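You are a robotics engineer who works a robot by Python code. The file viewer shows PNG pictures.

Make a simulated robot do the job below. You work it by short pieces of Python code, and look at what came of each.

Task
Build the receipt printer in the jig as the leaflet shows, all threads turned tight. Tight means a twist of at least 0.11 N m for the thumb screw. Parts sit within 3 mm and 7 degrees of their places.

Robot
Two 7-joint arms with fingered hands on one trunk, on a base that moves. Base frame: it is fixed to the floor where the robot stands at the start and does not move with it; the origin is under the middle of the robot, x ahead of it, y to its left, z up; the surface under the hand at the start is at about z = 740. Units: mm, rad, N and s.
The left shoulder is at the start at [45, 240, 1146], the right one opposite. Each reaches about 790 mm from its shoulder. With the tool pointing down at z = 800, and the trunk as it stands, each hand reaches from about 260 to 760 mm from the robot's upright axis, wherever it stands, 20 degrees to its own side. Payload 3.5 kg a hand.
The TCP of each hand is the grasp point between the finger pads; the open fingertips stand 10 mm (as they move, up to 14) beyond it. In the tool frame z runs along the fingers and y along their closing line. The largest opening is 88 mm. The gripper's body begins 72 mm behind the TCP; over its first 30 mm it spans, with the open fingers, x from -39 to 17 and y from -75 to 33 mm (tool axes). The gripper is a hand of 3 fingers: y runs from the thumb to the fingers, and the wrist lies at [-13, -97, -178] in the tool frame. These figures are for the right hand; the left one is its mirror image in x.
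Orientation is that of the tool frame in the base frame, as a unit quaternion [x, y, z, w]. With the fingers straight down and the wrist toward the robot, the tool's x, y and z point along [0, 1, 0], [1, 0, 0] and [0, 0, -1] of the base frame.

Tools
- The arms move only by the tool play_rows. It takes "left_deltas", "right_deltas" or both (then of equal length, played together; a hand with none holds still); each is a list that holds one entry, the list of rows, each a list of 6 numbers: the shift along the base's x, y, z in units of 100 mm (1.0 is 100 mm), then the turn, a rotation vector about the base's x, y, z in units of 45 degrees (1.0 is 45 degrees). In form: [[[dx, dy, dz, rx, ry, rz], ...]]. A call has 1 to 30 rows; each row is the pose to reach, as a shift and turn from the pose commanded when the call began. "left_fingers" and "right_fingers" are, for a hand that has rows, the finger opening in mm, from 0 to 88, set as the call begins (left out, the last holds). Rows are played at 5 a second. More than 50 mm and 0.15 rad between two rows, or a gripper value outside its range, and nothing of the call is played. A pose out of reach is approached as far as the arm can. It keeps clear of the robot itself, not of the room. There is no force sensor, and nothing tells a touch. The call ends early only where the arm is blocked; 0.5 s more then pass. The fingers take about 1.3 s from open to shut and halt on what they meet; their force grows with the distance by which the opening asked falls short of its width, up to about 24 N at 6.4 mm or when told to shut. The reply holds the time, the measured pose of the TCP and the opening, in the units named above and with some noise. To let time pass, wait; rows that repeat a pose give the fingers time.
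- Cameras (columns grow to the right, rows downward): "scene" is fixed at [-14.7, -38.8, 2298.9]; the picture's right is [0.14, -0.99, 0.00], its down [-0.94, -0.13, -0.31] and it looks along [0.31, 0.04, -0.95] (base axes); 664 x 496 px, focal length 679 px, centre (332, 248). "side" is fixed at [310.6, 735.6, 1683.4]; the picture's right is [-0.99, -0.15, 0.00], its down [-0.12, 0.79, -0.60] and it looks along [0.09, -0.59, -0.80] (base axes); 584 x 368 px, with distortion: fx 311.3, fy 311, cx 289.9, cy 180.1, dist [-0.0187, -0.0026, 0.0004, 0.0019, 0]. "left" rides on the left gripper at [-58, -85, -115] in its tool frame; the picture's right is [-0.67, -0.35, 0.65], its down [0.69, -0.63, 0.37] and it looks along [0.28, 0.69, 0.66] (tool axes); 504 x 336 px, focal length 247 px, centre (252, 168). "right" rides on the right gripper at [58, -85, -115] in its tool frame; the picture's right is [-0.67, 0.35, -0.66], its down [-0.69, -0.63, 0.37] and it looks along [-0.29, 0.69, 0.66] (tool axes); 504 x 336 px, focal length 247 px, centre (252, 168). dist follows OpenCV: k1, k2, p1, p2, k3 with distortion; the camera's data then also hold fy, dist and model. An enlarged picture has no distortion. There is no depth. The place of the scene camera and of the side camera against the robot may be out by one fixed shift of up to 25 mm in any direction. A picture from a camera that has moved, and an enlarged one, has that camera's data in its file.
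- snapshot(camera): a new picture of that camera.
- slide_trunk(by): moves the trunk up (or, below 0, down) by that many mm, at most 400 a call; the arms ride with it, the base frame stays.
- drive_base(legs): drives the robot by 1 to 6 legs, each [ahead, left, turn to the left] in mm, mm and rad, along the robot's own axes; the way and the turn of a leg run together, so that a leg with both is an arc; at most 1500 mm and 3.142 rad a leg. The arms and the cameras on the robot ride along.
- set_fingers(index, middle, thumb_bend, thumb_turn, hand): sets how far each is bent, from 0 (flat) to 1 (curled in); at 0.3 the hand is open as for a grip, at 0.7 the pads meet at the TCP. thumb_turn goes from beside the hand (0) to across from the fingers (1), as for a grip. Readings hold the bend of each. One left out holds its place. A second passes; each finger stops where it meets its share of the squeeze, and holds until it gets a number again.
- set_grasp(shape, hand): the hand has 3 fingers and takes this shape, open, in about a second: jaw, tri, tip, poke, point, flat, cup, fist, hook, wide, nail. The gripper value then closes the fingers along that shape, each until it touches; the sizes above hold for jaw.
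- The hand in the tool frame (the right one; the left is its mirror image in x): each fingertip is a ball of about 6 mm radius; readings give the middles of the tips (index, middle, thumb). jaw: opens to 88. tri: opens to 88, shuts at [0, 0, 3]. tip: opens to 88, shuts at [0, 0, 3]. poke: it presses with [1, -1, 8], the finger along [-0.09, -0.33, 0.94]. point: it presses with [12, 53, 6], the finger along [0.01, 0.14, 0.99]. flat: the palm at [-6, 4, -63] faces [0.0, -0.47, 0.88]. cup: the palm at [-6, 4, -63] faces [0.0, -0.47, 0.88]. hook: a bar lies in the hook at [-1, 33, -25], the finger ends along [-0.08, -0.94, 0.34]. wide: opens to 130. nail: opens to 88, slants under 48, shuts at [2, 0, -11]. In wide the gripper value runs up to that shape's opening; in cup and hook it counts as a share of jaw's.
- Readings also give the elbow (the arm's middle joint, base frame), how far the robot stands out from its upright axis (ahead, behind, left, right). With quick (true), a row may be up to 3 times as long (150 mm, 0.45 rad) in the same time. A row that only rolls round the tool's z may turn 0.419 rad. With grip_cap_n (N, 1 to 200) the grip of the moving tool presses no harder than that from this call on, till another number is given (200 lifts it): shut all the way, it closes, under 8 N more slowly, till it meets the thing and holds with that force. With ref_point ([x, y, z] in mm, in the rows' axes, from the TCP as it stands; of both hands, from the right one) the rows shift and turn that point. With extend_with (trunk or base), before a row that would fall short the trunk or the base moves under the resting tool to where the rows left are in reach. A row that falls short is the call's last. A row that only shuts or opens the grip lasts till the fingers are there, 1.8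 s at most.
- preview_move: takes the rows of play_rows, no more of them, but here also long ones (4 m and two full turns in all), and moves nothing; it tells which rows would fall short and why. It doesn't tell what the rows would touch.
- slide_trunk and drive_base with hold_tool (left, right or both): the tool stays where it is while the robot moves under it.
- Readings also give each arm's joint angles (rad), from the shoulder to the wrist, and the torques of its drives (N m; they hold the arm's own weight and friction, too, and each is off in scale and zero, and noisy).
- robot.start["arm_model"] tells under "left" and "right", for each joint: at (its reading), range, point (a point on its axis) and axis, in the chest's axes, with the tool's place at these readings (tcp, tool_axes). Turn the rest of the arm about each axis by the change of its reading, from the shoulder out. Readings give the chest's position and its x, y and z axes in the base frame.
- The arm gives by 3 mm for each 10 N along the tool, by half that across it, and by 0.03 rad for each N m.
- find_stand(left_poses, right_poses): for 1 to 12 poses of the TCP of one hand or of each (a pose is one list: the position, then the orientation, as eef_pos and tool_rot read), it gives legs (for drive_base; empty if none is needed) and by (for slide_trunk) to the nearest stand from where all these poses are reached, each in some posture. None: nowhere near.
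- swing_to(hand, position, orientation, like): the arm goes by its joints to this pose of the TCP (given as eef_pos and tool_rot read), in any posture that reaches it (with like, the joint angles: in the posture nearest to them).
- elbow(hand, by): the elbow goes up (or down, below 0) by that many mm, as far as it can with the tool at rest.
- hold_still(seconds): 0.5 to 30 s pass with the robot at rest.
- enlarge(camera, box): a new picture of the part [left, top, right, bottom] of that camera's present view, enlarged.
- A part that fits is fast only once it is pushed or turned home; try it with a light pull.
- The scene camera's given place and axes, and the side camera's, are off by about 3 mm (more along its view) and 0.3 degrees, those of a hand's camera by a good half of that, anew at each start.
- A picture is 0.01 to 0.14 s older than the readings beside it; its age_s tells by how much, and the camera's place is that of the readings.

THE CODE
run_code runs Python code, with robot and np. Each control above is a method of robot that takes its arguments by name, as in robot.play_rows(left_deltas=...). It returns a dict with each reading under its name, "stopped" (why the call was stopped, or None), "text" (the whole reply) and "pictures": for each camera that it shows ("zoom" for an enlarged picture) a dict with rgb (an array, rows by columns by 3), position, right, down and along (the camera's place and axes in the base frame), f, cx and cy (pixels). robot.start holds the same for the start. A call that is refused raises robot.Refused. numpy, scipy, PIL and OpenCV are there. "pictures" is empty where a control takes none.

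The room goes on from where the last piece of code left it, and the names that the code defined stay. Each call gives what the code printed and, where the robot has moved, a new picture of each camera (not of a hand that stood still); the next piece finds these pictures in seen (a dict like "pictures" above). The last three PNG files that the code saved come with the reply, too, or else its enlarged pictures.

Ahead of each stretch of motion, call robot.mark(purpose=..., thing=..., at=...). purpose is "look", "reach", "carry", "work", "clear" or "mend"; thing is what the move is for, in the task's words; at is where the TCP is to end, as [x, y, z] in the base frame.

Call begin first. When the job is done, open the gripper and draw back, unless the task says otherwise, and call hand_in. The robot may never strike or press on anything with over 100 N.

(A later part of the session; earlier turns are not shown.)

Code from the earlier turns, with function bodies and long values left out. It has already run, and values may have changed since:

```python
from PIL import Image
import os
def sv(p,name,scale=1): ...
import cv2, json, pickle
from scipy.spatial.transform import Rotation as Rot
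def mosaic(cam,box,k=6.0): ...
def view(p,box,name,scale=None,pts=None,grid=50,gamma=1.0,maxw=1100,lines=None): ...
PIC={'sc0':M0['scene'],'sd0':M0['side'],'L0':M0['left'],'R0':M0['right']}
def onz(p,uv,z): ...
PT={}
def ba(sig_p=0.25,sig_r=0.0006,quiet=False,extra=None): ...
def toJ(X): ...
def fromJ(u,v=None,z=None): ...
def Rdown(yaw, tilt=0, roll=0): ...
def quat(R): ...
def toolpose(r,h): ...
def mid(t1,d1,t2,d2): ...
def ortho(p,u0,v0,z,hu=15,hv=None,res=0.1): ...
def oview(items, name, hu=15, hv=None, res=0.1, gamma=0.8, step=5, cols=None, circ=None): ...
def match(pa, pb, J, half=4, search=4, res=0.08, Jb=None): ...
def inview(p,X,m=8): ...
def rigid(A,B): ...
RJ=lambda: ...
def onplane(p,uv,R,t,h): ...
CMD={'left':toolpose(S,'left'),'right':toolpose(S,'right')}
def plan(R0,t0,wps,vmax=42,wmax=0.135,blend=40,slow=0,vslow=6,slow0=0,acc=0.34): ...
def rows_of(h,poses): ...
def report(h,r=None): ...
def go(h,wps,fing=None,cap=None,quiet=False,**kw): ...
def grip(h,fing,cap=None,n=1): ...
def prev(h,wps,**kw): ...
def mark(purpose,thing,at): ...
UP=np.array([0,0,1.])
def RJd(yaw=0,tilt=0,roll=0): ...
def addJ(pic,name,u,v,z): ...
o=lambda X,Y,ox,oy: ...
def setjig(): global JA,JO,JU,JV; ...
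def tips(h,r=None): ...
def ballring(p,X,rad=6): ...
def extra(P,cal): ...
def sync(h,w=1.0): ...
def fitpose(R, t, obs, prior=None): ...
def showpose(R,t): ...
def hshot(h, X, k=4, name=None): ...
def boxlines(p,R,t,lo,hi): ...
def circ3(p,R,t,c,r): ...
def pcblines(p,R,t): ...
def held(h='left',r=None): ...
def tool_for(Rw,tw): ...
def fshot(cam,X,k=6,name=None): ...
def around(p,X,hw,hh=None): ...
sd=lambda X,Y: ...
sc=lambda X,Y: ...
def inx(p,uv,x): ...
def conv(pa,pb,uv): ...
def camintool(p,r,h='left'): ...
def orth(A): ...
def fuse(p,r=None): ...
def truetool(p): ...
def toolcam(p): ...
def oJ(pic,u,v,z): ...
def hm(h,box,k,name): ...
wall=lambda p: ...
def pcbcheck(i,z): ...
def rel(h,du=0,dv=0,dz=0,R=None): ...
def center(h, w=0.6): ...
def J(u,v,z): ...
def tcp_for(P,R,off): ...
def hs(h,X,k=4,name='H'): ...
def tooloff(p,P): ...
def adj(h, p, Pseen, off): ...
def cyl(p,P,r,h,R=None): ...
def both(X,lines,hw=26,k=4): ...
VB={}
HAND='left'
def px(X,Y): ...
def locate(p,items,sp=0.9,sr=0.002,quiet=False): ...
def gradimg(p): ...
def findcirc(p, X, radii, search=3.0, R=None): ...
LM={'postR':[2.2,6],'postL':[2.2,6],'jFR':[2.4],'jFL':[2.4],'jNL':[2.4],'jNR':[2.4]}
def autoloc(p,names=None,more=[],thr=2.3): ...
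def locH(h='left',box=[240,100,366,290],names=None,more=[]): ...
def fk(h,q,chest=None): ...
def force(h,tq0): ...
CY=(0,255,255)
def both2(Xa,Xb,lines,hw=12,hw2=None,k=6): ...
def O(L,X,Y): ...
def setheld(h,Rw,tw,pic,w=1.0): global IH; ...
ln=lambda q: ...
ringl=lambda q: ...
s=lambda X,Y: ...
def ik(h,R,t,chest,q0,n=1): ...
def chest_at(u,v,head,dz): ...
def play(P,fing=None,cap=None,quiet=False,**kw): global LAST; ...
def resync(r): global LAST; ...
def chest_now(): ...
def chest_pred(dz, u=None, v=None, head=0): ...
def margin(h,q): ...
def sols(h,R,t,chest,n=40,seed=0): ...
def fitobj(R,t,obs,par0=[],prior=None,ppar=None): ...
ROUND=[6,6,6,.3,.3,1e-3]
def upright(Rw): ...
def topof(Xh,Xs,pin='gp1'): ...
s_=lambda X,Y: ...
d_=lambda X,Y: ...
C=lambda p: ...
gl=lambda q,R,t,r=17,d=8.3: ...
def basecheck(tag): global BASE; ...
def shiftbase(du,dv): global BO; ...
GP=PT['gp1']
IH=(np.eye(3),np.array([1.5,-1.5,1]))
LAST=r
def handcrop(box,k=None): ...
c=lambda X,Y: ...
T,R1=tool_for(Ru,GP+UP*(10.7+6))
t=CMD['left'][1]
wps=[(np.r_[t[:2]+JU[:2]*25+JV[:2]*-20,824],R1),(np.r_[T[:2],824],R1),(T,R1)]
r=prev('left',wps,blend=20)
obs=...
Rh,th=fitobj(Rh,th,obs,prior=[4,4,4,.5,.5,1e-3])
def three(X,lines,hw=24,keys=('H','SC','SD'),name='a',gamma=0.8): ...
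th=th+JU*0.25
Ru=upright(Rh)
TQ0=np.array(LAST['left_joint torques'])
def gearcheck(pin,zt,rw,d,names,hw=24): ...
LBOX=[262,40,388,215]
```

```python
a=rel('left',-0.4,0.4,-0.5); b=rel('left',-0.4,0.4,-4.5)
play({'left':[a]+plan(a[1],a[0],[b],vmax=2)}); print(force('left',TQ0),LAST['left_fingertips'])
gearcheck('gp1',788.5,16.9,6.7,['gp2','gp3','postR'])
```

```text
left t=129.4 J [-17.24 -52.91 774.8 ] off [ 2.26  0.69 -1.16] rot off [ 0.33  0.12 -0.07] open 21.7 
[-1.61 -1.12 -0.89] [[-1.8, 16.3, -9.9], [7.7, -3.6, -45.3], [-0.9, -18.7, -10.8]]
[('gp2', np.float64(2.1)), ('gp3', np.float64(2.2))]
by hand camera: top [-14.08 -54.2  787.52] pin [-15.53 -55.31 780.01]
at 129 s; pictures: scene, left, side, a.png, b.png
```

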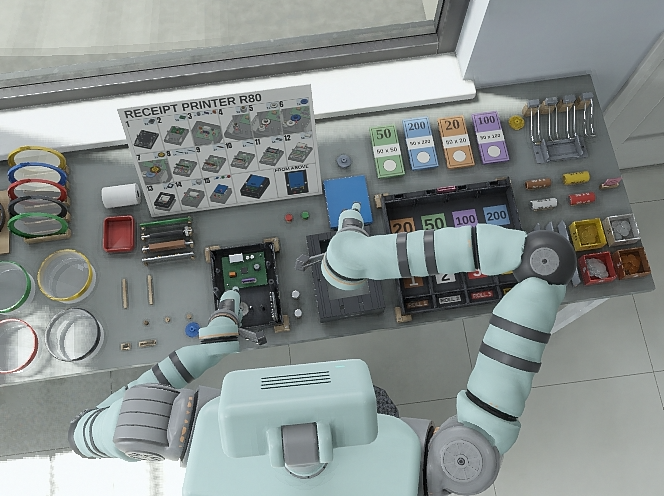

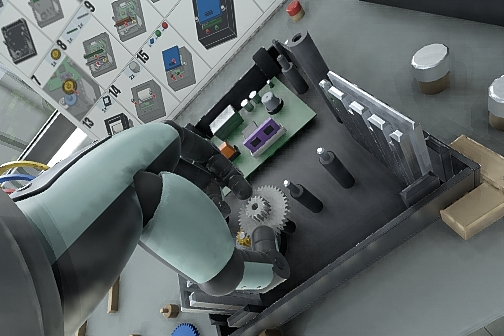

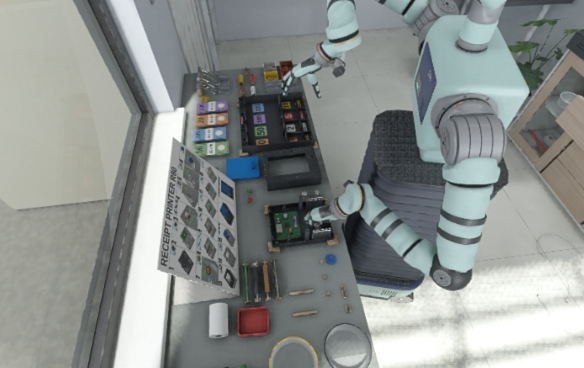

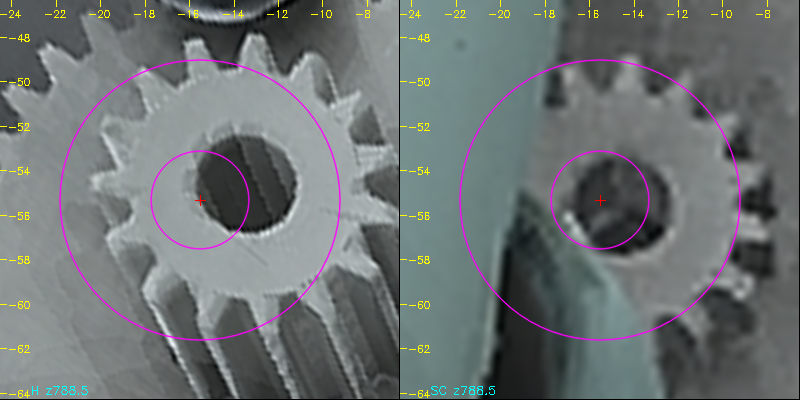

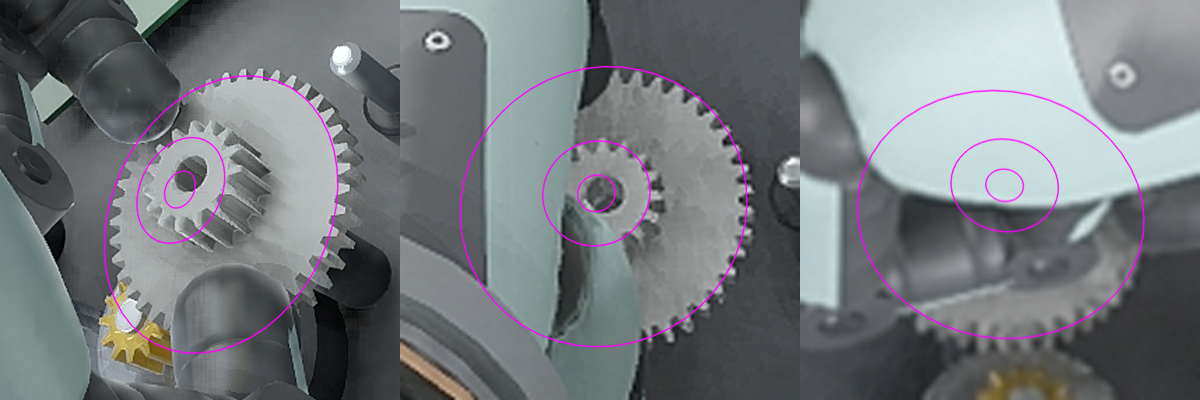

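```python
a=rel('left',-0.7,0,-1); b=rel('left',-0.7,0,-5)
play({'left':[a]+plan(a[1],a[0],[b],vmax=2)}); print(force('left',TQ0),LAST['left_fingertips'])
for k in('gp1','gp2','gp3'): LM[k]=[1.1,1.9]
def autoloc(p,names=None,more=[],thr=1.9):
    if isinstance(p,str): p=PIC[p]
    p.pop('perr',None); it=list(more); used=[]
    for n in (names or LM):
        if inview(p,PT[n],m=4*p['f']/np.linalg.norm(PT[n]-p['position'])):
            uv,s=findcirc(p,PT[n],LM[n],search=3.5); used.append((n,float(round(s,1))))
            if s>thr: it.append((n,uv))
    print(used); return locate(p,it) if it else None
gearcheck('gp1',783.5,16.9,6.7,['gp2','gp3'])
p=hs('left',J(-31,-55,773),6,'Z'); sv(p,'c.png',1.6)
```

```text
left t=130.8 J [-19.44 -53.29 770.1 ] off [ 0.76  0.31 -0.86] rot off [ 0.41  0.03 -0.23] open 21.7 
[ 0.2  -0.12  0.34] [[-1.8, 16.3, -9.9], [7.7, -3.6, -45.3], [-2.2, -19.0, -10.9]]
[('gp2', 2.8), ('gp3', 3.0)]
perr [ 0.83 -0.21  0.63] [ 0.04 -0.   -0.08] res [-0.4 -0.2  0.4  0.2]
by hand camera: top [-15.31 -54.81 782.32] pin [-15.53 -55.31 780.01]
at 131 s; pictures: scene, left, side, a.png, b.png, c.png
```

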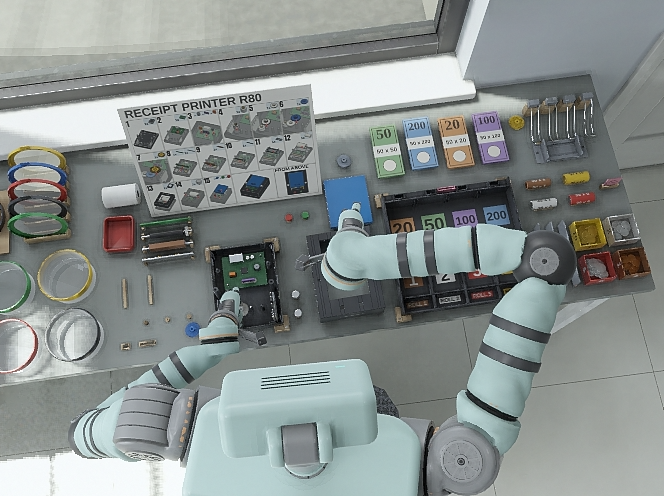

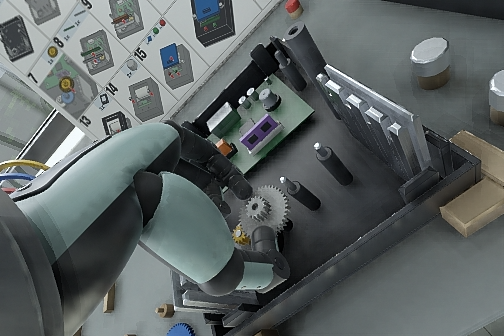

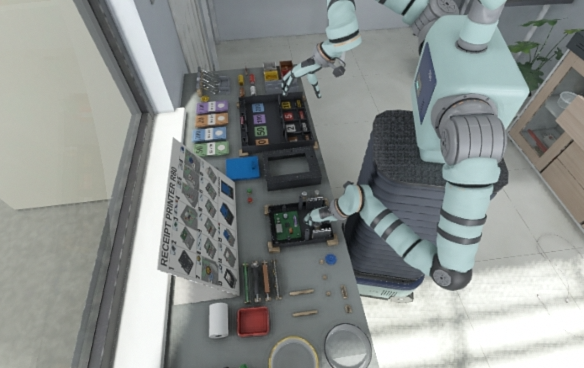

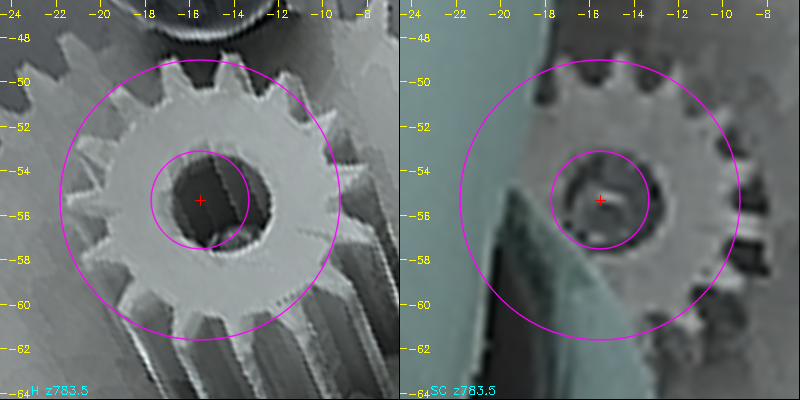

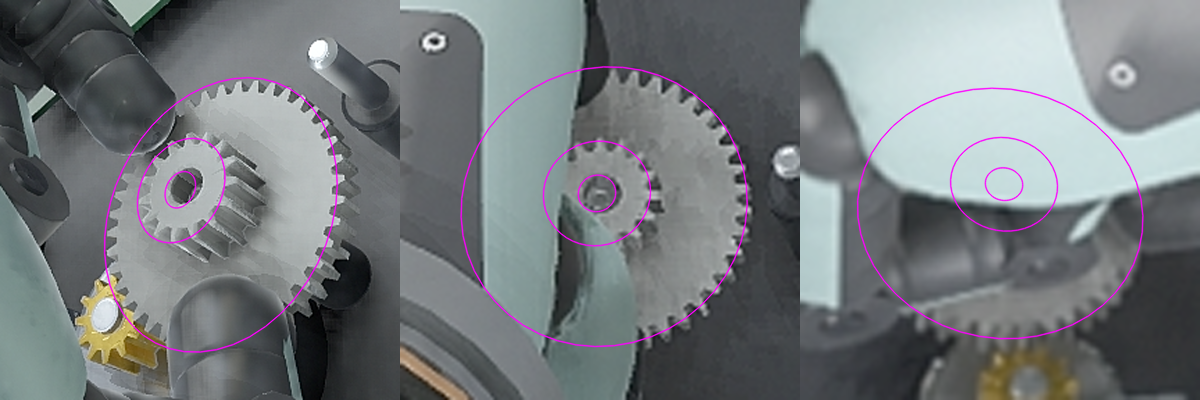

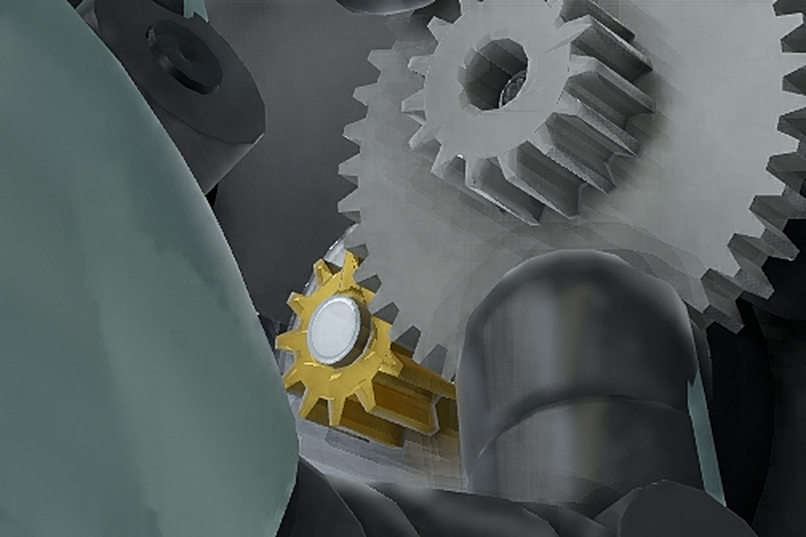

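```python
go('left',[rel('left',0,0,-5)],vmax=2); print(force('left',TQ0),LAST['left_fingertips'])
gearcheck('gp1',778,16.9,6.7,['gp2','gp3']); os.remove('b.png')
p=hs('left',J(-31,-55,773),6,'Z'); sv(p,'c.png',1.6)
```

```text
left t=132.0 J [-18.26 -53.54 765.9 ] off [ 1.94  0.06 -0.06] rot off [ 0.41  0.03 -0.23] open 21.7 
[0.78 0.47 0.77] [[-1.8, 16.3, -9.9], [7.7, -3.6, -45.3], [-2.2, -19.0, -10.9]]
[('gp2', 2.9), ('gp3', 2.8)]
perr [ 0.04 -0.44  0.04] [ 0.01  0.01 -0.01] res [-0.1 -0.   0.1  0. ]
by hand camera: top [-15.64 -55.5  778.23] pin [-15.53 -55.31 780.01]
at 132 s; pictures: scene, left, side, a.png, c.png
```

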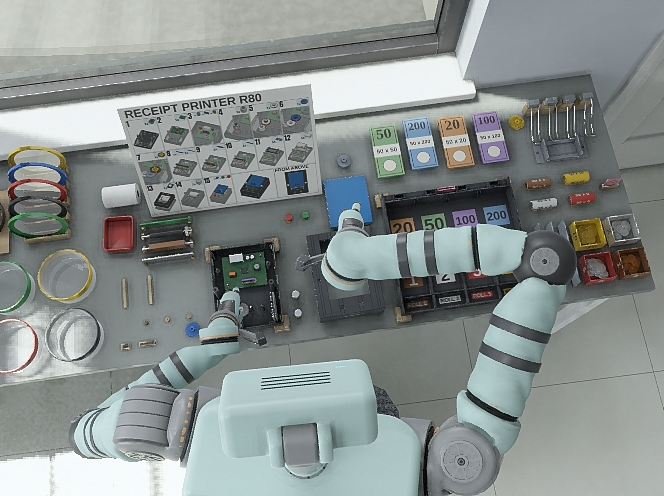

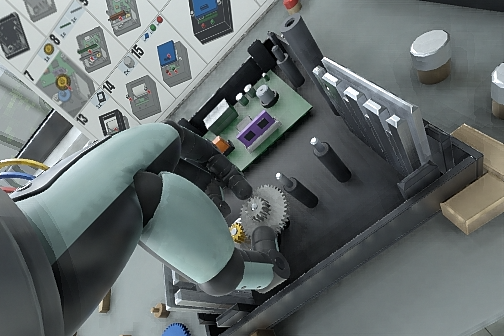

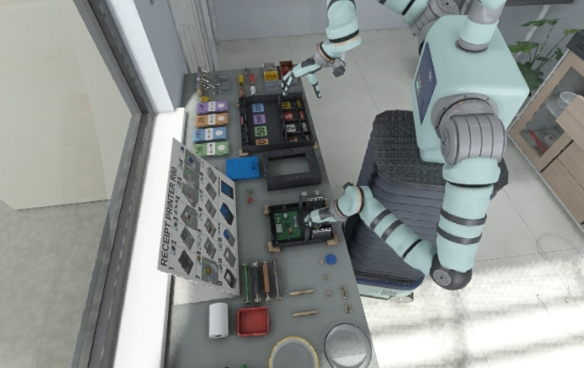

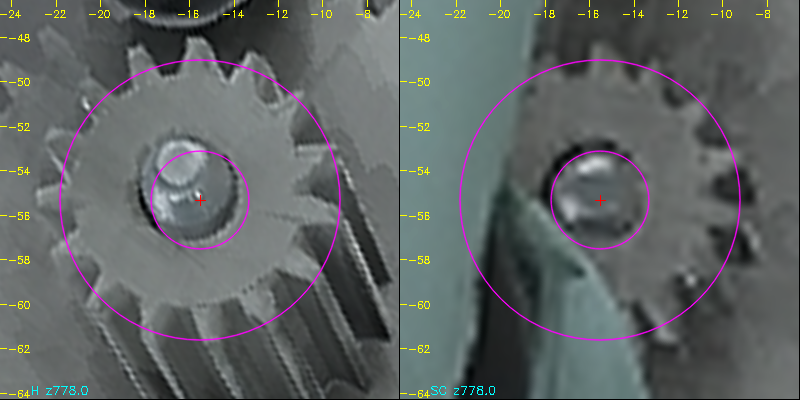

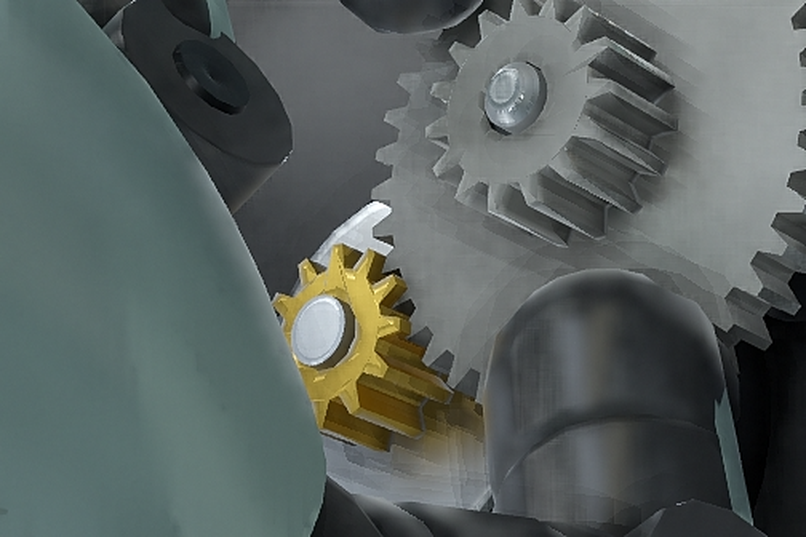

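```python
center('left',0.5)
t,R=rel('left',0,0,1)
mark('clear','white gear',t+UP*40)
play({'left':[(t,R),(t,R)]},{'left':36},quiet=True)
BG=PT['bg']; print(toJ(BG))
R0=RJd(); G=J(-134.75-1.2,-79,735.2)
mark('reach','blue gear',G)
wps=[(np.r_[t[:2],822],R),(J(-130,-65,822),R0),(G+UP*24,R0)]
r=prev('left',wps+[(G,R0)],blend=20)
if 'every row' in r['text']:
    ps=plan(*CMD['left'],wps,blend=20,vmax=32,slow0=10)
    play({'left':ps[:3]},quiet=True); play({'left':ps[3:]},{'left':46}); print(LAST['left_fingertips'],LAST['left_joint angles'])
    p=hs('left',BG-UP*5,3); autoloc('H',['bg']); print(toJ(truetool('H')[1]))
    fshot('scene',J(0,-40,780),name='scG'); fshot('side',J(0,-40,780),name='sdG')
    oview([(k,-15.5,-55.3,z,[2.2,6.3,16.9]) for k,z in(('scG',778.3),('sdG',778.3),('scG',771.6),('sdG',771.6))],'a',hu=20,res=0.135,step=5,gamma=0.9)
```

```text
[-134.75  -78.98  752.25]
9 rows: every row is in reach
left fingertips at the last pose, as now bent (base frame): [[277.0, 331.0, 744.0], [252.0, 332.0, 778.0], [235.0, 318.0, 744.0]]
left t=135.9 J [-135.29  -78.54  758.2 ] off [ 0.66  0.46 -1.  ] rot off [ 0.16 -0.02  0.23] open 46.1 
[[0.7, 29.8, -11.6], [7.5, -3.0, -39.7], [0.4, -30.0, -10.9]] [-0.365, 0.915, -0.504, 2.169, 0.169, -1.168, 1.581]
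[('bg', 3.7)]
perr [-0.89 -0.46  0.1 ] [0.03 0.02 0.03] res [-0.  0.]
[-137.02  -79.27  759.66]
at 136 s; pictures: scene, left, side, a.png
```

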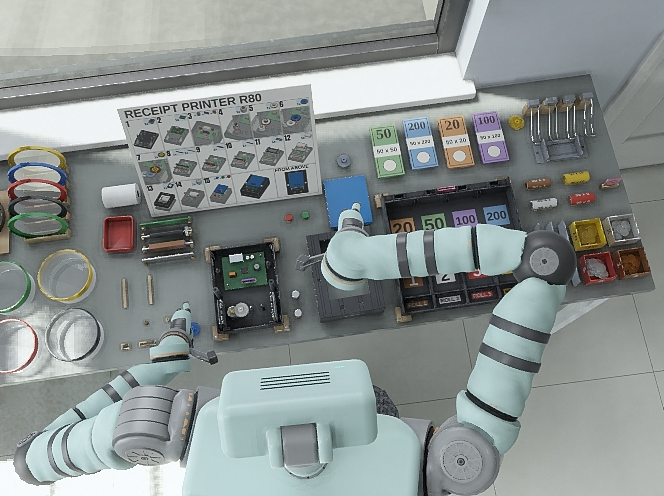

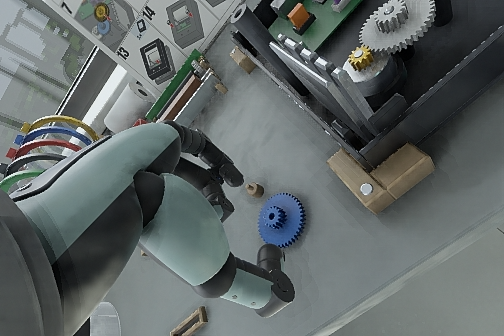

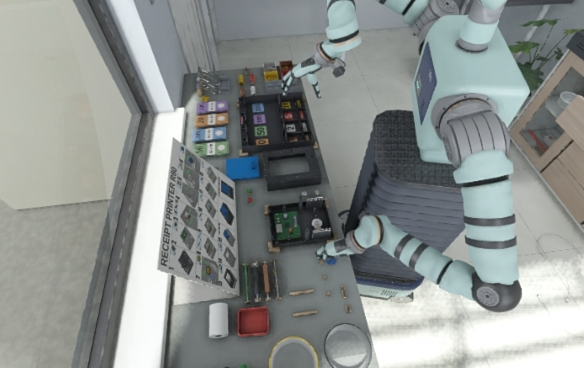

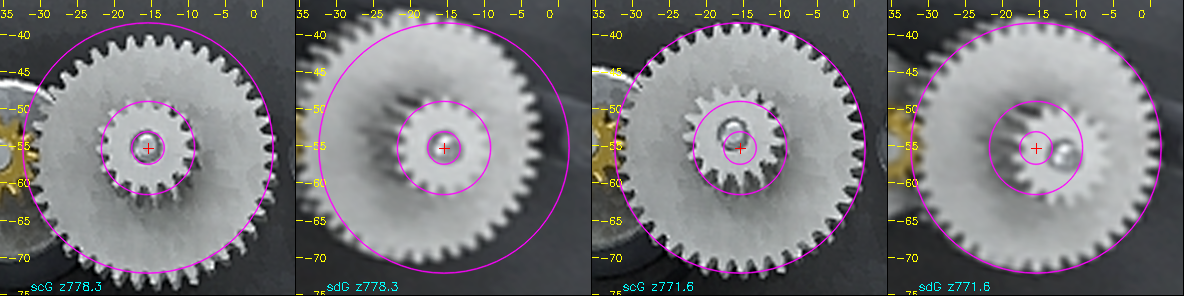

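```python
import inspect
print({k:toJ(v).round(2) for k,v in PT.items()}, LM, LBOX)
print(toJ(CMD['left'][1]), LAST['left_joint angles'])
mosaic
r=robot.snapshot(camera='left'); Image.fromarray(cv2.resize(r['pictures']['left']['rgb'],None,fx=2,fy=2,interpolation=cv2.INTER_CUBIC)).save('l.png')
fshot('scene',J(-135,-70,745),name='SC'); fshot('side',J(-135,-70,745),name='SD')
oview([('SC',-135,-70,745),('SD',-135,-70,745)],'o',hu=60,res=0.2,step=20)
```

```text
(R0, t0, wps, vmax=42, wmax=0.135, blend=40, slow=0, vslow=6, slow0=0, acc=0.34)
{'jFL': array([-81.76, 106.84, 756.64]), 'jFR': array([ 81.95, 107.13, 756.61]), 'jNL': array([ -82.09, -107.09,  756.63]), 'hFR': array([-162.29,   62.05,  743.03]), 'hNL': array([-246.62,    3.08,  752.29]), 'cap1': array([-191.14,   60.47,  756.21]), 'cap2': array([-180.12,   60.58,  754.31]), 'red': array([120.24, 160.14, 755.95]), 'green': array([160.08, 159.98, 756.2 ]), 'pinFR': array([ 41.57,  72.07, 760.54]), 'pinNL': array([-42.29,  11.84, 760.1 ]), 'postR': array([ 62.5 , -12.04, 819.92]), 'drw': array([343.14, 184.22, 752.15]), 'lidFL': array([218.35, 243.59, 756.91]), 'lidFR': array([319.45, 242.35, 758.75]), 'covFL': array([155.43,  94.69, 790.79]), 'lfBR': array([210.13, 213.28, 745.36]), 'lfBL': array([-210.01,  214.29,  742.61]), 'wg': array([-209.26,  -44.48,  755.24]), 'gg': array([275.4 , 291.14, 759.62]), 'lfr': array([143.9 , 221.43, 760.03]), 'lfg': array([158.96, 221.36, 760.23]), 'bg': array([-134.75,  -78.98,  752.25]), 'buz': array([-131.21,  -32.31,  753.56]), 'mot': array([-269.04,  -49.86,  766.57]), 'ts1': array([112.66, -34.44, 763.31]), 'ts2': array([112.47, -79.99, 765.11]), 'yg': array([731.1 , 338.26, 748.7 ]), 'crL': array([762.81, 246.31, 743.92]), 'crNL': array([755.78, 218.12, 743.62]), 'pcbFL':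 array([-253.31,   73.16,  753.25]), 'pcbFR': array([-154.24,   71.62,  741.85]), 'pcbNR': array([-155.17,   -8.01,  741.49]), 'pcbNL': array([-254.82,   -6.5 ,  751.68]), 'jNR': array([  81.9 , -106.87,  756.63]), 'hFR1': array([-132.85,   53.91,  742.75]), 'hNL1': array([-216.59,   -6.26,  749.02]), 'pFR1': array([-124.95,   64.26,  741.01]), 'cap11': array([-162.16,   52.28,  754.69]), 'cap21': array([-151.14,   52.41,  753.6 ]), 'pNL1': array([-224.52,  -16.25,  748.51]), 'postL': array([-63.55, -12.22, 819.89]), 'gp1': array([-15.53, -55.31, 780.01]), 'gp2': array([  7.46, -55.3 , 786.18]), 'gp3': array([ 32.74, -55.32, 788.56]), 'padNR': array([ 42.46,  11.77, 753.03]), 'padFL': array([-41.93,  72.18, 751.82]), 'crpR': array([ 58.74,  45.16, 786.2 ]), 'crpL': array([-59.3 ,  45.33, 784.77]), 'pNR1': array([-124.65,  -15.85,  741.23]), 'h4': array([ 42.27,  73.48, 790.89]), 'c4FR': array([ 49.55,  83.98, 790.52]), 'c4NR': array([ 54.71,   4.31, 790.81]), 'cap14': array([ 12.67,  70.39, 800.46]), 'cap24': array([ 23.65,  70.97, 800.68]), 'h5': array([ 41.9 ,  72.96, 767.3 ]), 'c5NR': array([ 49.57,   3.7 , 763.15]), 'peg2': array([-190.22,  -47.4 ,  754.32]), 'wg2': array([-169.23,  -14.66,  751.02])} {'postR': [2.2, 6], 'postL': [2.2, 6], 'jFR': [2.4], 'jFL': [2.4], 'jNL': [2.4], 'jNR': [2.4], 'gp1': [1.1, 1.9], 'gp2': [1.1, 1.9], 'gp3': [1.1, 1.9], 'bg': [2.2], 'wg2': [2.2]} [262, 40, 388, 215]
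[-135.95  -79.    759.2 ] [-0.365, 0.915, -0.504, 2.169, 0.169, -1.168, 1.581]
at 136 s; pictures: l.png, o.png
```

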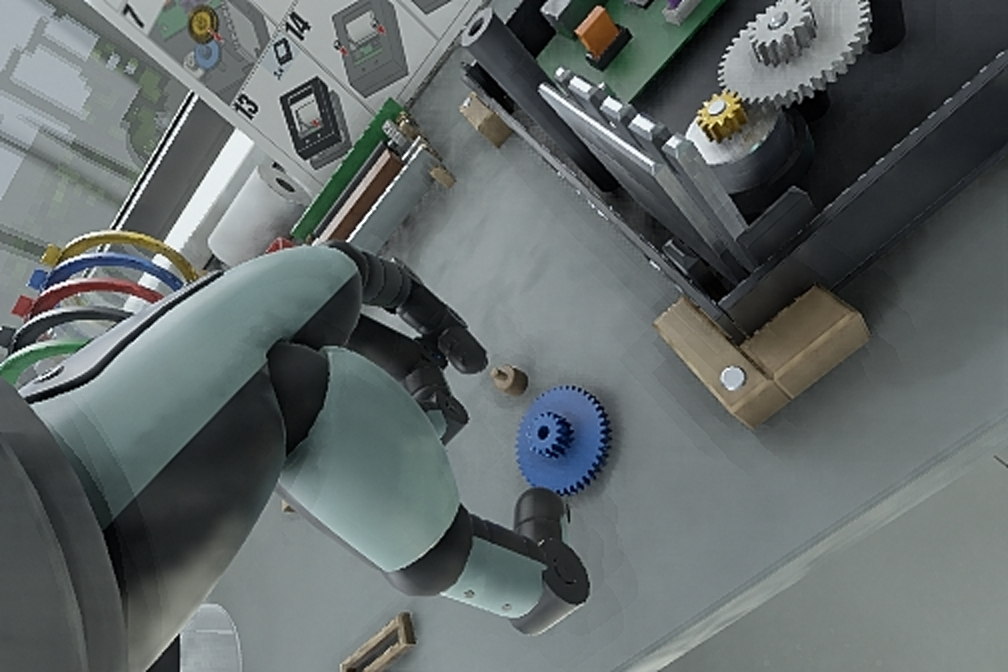

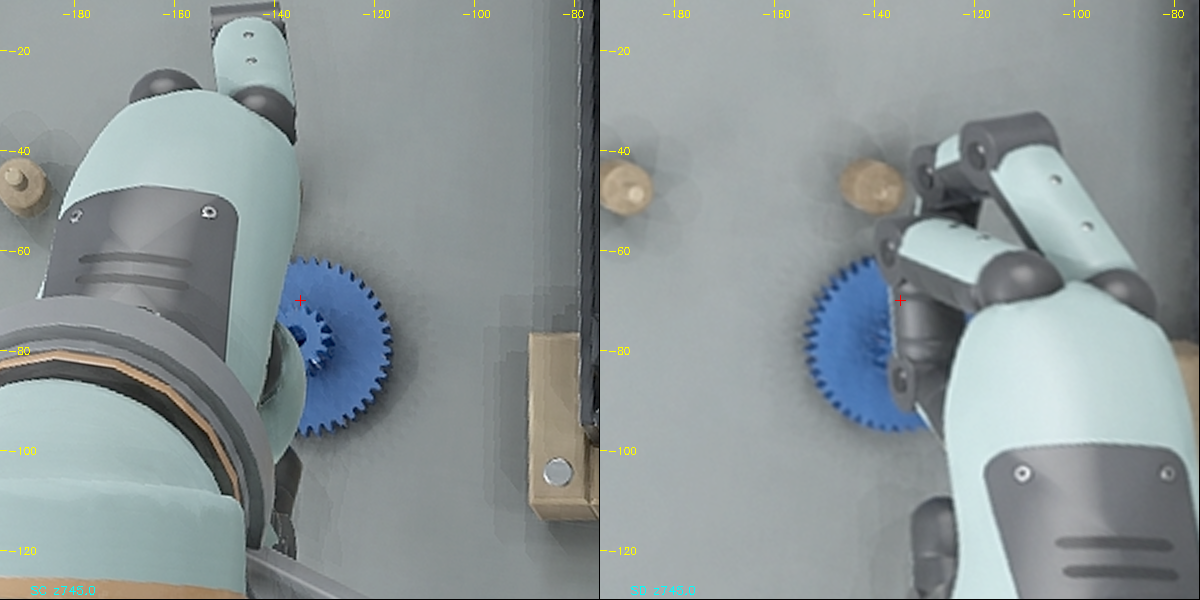

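```python
print(tips('left'))
R,t=toolpose(LAST,'left')
print([k for k in LAST if k.startswith('left')])
print(LAST['text'])
for yaw in(-30,-40,-50):
    Rg=RJd(yaw); tg=J(-134.75,-79,735.5)-Rg@np.array([-1,0,0])
    print(yaw,toJ(tg),[toJ(tg+Rg@x).round(1) for x in np.array(tips('left')).reshape(-1,3)] )
```

```text
[[285.49 334.89 769.88]
 [252.05 331.89 797.89]
 [228.34 317.29 769.02]]
['left_eef_pos', 'left_tool_rot', 'left_opening', 'left_shape', 'left_bend', 'left_fingertips', 'left_joint angles', 'left_joint torques', 'left_elbow', "left joints allow a turn about the tool's z of"]
clock: 135.9
left_eef_pos: [257.2, 325.6, 758.2]
left_tool_rot: [0.596, 0.803, 0.001, 0.001]
left_opening: 46.1
left_shape: nail
left_bend: [0.56, 0.93, 0.38, 1.0]
left_fingertips: [[0.7, 29.8, -11.6], [7.5, -3.0, -39.7], [0.4, -30.0, -10.9]]
left_joint angles: [-0.365, 0.915, -0.504, 2.169, 0.169, -1.168, 1.581]
left_joint torques: [0.13, 6.3, 1.08, 4.15, -0.33, 0.05, 0.2]
left_elbow: [-57.5, 470.0, 1042.9]
right_eef_pos: [406.1, -7.8, 1108.7]
right_tool_rot: [0.707, 0.707, -0.001, 0.0]
right_opening: 87.7
right_shape: jaw
right_bend: [0.3, 0.3, 0.3, 0.97]
right_fingertips: [[4.7, 48.7, 1.7], [-8.6, 49.9, 2.7], [-0.2, -50.2, 1.6]]
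right_joint angles: [1.918, 0.738, -1.497, 2.133, -2.473, 1.745, -1.819]
right_joint torques: [11.22, 2.28, 7.06, -1.11, -0.5, -0.21, -0.04]
right_elbow: [324.4, -300.8, 1356.6]
left joints allow a turn about the tool's z of: [5.236, -1.571]
trunk travel left (down, up): [-301.0, 153.0]
robot x, y, heading: [0.9, -0.0, -0.004]
stands out: [469.0, 230.0, 547.0, 363.0]
chest position: [-9.3, 0.6, 1227.5]
chest axes: [[0.9979, 0.0, -0.0648], [0.0, 1.0, -0.0011], [0.0648, 0.0011, 0.9979]]
-30 [-135.62  -78.5   735.5 ] [array([-215.4,  354.3,  -34.4]), array([-187.9,  335. ,  -62.4]), array([-174.7,  310.5,  -33.5])]
-40 [-135.52  -78.36  735.5 ] [array([-138.9,  361.7,  -34.4]), array([-115.3,  337.9,  -62.4]), array([-106.5,  311.5,  -33.5])]
-50 [-135.39  -78.23  735.5 ] [array([-62.4, 355.7, -34.4]), array([-43.2, 328.2, -62.4]), array([-39.1, 300.6, -33.5])]
at 136 s; pictures: none, as the robot has not moved
```

```python
Rg=RJd(-30)
G=J(-134.75,-79,735.2)-Rg@np.array([-1,0,0])+JU*0.6
mark('reach','blue gear',G)
w=[(G+UP*16,Rg),(G+UP*7,Rg)]
r=prev('left',w,blend=6)
go('left',w,blend=6)
TQ0=np.array(LAST['left_joint torques'])
P=PT['bg']
hs('left',P-UP*4,3.5); 
locH('left',box=[240,100,400,290],names=['bg','jNL'])
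R_,t_=truetool('H'); print('true tcp',toJ(t_),'gear in tool',tooloff('H',P), 'yaw err',np.degrees(RJ().T@Rot.from_matrix(R_@Rg.T).as_rotvec()))
both(P-UP*4,lambda q:gl(q,RJ(),P,17.7,7.5),hw=40)
```

```text
7 rows: every row is in reach
left fingertips at the last pose, as now bent (base frame): [[286.0, 318.0, 751.0], [257.0, 333.0, 780.0], [228.0, 332.0, 751.0]]
left t=137.7 J [-133.44  -77.94  740.4 ] off [ 1.58  0.56 -1.8 ] rot off [0.13 0.3  0.16] open 46.1 
[('bg', 3.7), ('jNL', 2.9)]
perr [-0.62 -0.43  0.09] [ 0.19 -0.03 -0.18] res [-0.4 -0.3  0.4  0.3]
true tcp [-134.64  -78.5   741.03] gear in tool [ -0.05  -0.47 -11.22] yaw err [0.26 0.4  0.07]
at 138 s; pictures: scene, left, side, ab.png
```

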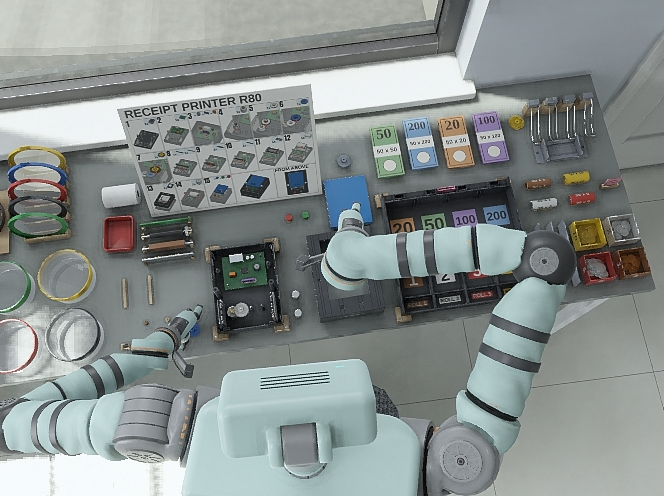

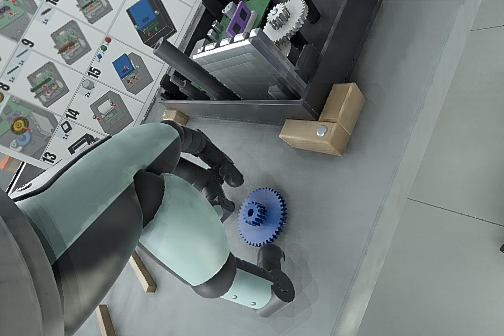

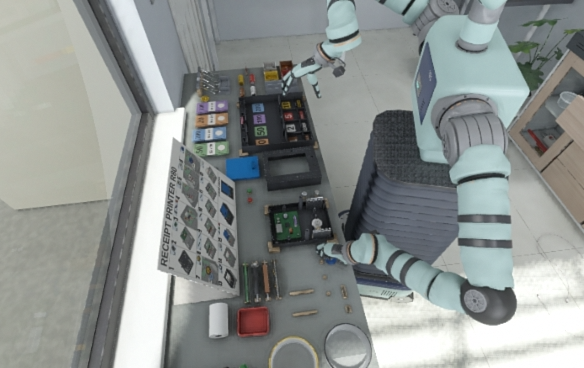

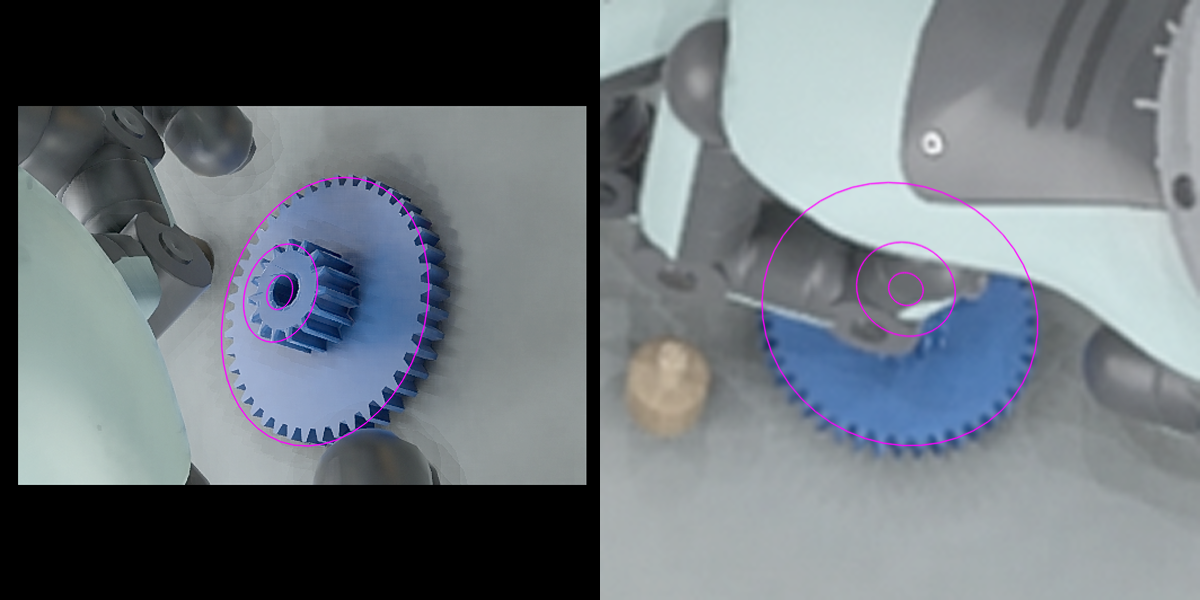

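```python
go('left',[rel('left',dz=-6.7)])
print('force',force('left',TQ0))
grip('left',0,5)
print('force',force('left',TQ0), LAST['left_fingertips'])
hs('left',P-UP*4,3.5)
R_,t_=truetool('H'); print('true tcp',toJ(t_))
both(P-UP*4,lambda q:gl(q,RJ(),P,17.7,7.5),hw=30)
```

```text
left t=138.4 J [-133.6   -77.79  736.4 ] off [1.41 0.71 0.9 ] rot off [-0.04  0.11 -0.  ] open 46.3 
force [0.82 0.4  2.56]
left t=139.1 J [-133.24  -77.27  735.5 ] off [1.78 1.23 0.  ] rot off [ 0.  0. -0.] open 36.7 
force [0.78 1.87 2.85] [[-1.3, 21.4, -11.5], [7.5, -3.0, -39.7], [-1.0, -24.4, -11.5]]
true tcp [-134.01  -77.66  735.85]
at 139 s; pictures: scene, left, side, ab.png
```

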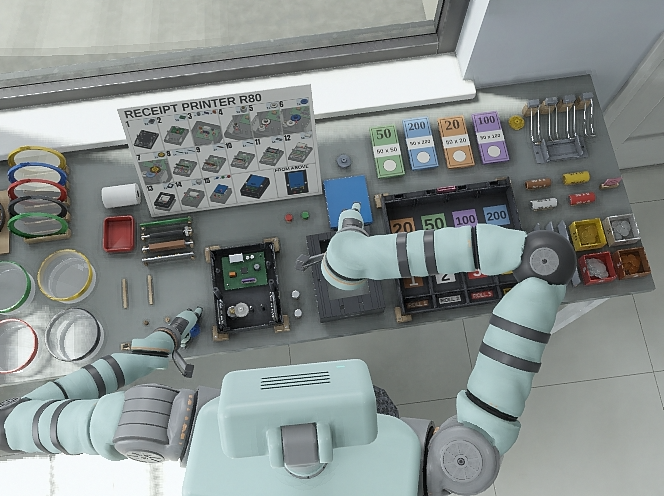

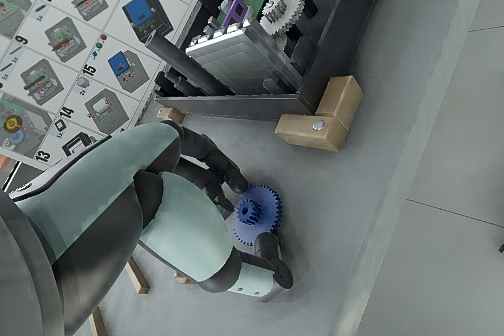

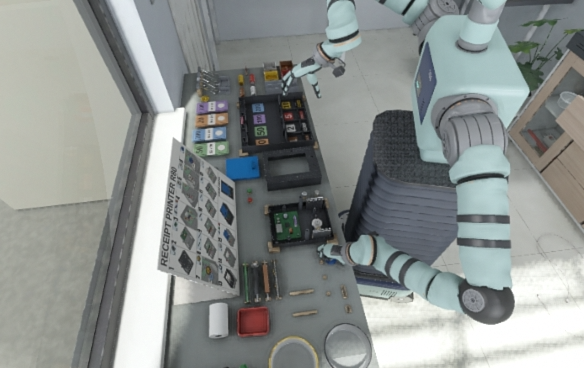

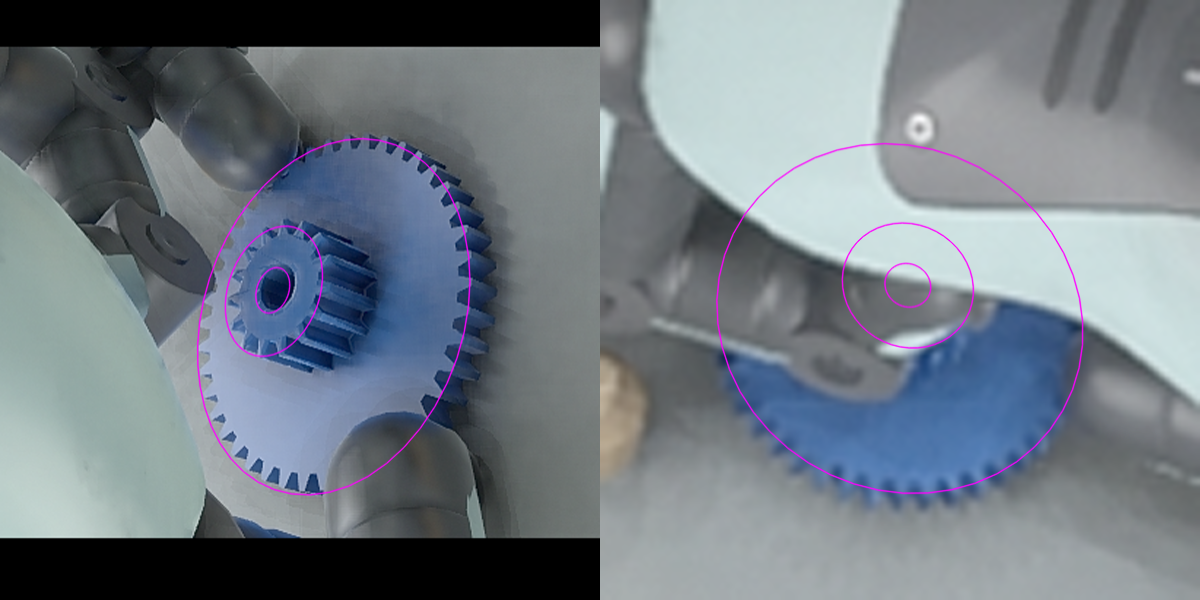

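```python
r=robot.snapshot(camera='left'); print(r['text'][:500])
```

```text
taken
at 139 s; pictures: none, as the robot has not moved
```

```python
mark('carry','blue gear',PT['gp2']+UP*2)
go('left',[rel('left',dz=20)],vmax=8,acc=1)
print(LAST['left_fingertips'])
R_,t_=toolpose(LAST,'left'); Pg=t_+R_@np.array([-1,0,-14])
hs('left',Pg-UP*4,3.5)
both(Pg-UP*4,lambda q:gl(q,RJ(),Pg,17.7,7.5),hw=30)
```

```text
left t=140.4 J [-135.51  -78.58  752.8 ] off [-0.49 -0.08 -2.7 ] rot off [-0.04  0.11 -0.  ] open 24.1 
[[-1.7, 18.9, -9.7], [8.4, -3.2, -46.2], [-1.8, -21.5, -10.5]]
at 140 s; pictures: scene, left, side, ab.png
```

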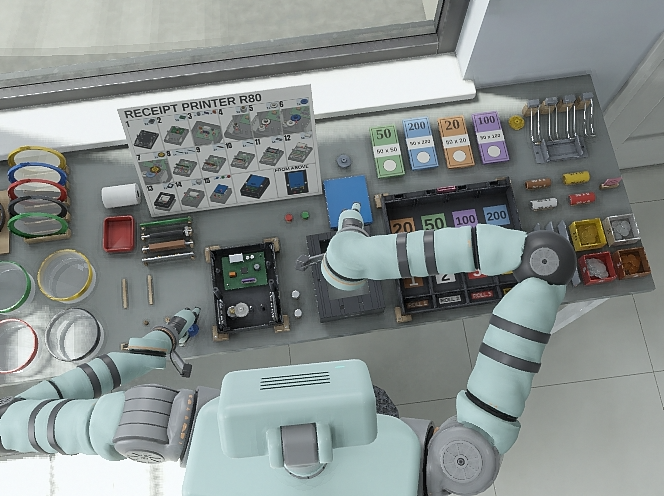

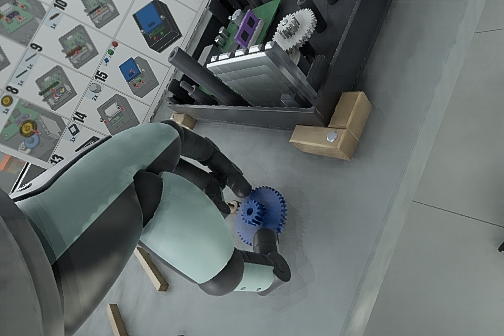

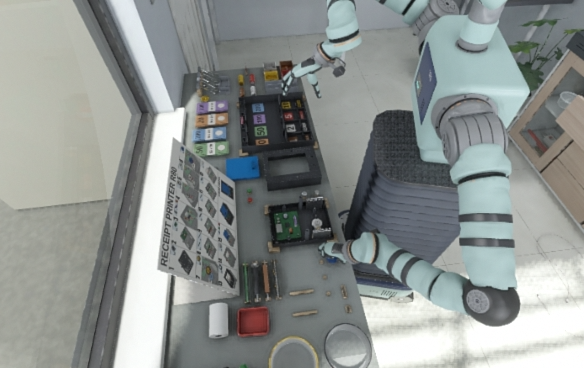

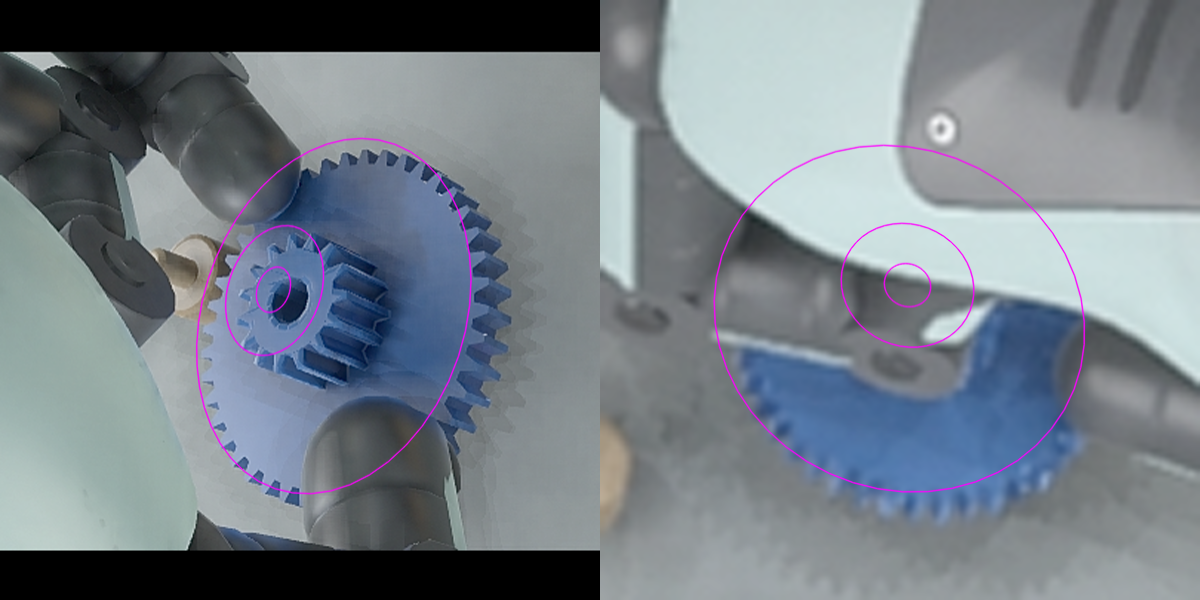

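```python
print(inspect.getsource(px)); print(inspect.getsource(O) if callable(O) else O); print(ROUND); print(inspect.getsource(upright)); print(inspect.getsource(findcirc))
hs('left',Pg-UP*4,5)
q=PIC['H']; bx=around(q,Pg-UP*3,21*q['f']/np.linalg.norm(Pg-q['position'])); sc_=view(q,bx,'a',scale=1000/(bx[2]-bx[0]),grid=0,gamma=0.7); VB['a']=(bx[0],bx[1],sc_)
```

```text
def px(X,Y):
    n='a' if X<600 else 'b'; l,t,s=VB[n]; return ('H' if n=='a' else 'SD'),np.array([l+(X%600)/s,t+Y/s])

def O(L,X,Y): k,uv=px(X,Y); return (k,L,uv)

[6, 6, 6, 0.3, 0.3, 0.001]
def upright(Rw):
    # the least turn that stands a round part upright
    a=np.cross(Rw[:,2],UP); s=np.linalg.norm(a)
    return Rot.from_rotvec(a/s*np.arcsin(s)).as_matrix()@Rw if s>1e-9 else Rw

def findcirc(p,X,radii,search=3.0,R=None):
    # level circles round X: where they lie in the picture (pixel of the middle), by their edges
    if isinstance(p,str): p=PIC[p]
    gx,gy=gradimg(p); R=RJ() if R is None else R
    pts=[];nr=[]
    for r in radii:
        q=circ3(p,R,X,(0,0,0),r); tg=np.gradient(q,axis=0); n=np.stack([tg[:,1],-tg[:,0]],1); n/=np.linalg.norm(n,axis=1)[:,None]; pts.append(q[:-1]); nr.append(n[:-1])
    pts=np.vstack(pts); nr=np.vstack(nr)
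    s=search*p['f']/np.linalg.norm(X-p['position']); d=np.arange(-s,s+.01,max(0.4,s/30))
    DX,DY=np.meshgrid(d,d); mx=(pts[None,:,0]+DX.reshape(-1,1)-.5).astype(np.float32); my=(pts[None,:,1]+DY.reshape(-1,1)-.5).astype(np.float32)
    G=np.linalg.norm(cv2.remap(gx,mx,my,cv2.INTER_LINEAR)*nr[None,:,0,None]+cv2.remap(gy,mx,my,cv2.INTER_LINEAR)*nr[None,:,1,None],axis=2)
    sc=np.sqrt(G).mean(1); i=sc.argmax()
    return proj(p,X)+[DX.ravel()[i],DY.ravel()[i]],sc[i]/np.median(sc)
at 140 s; pictures: a.png
```

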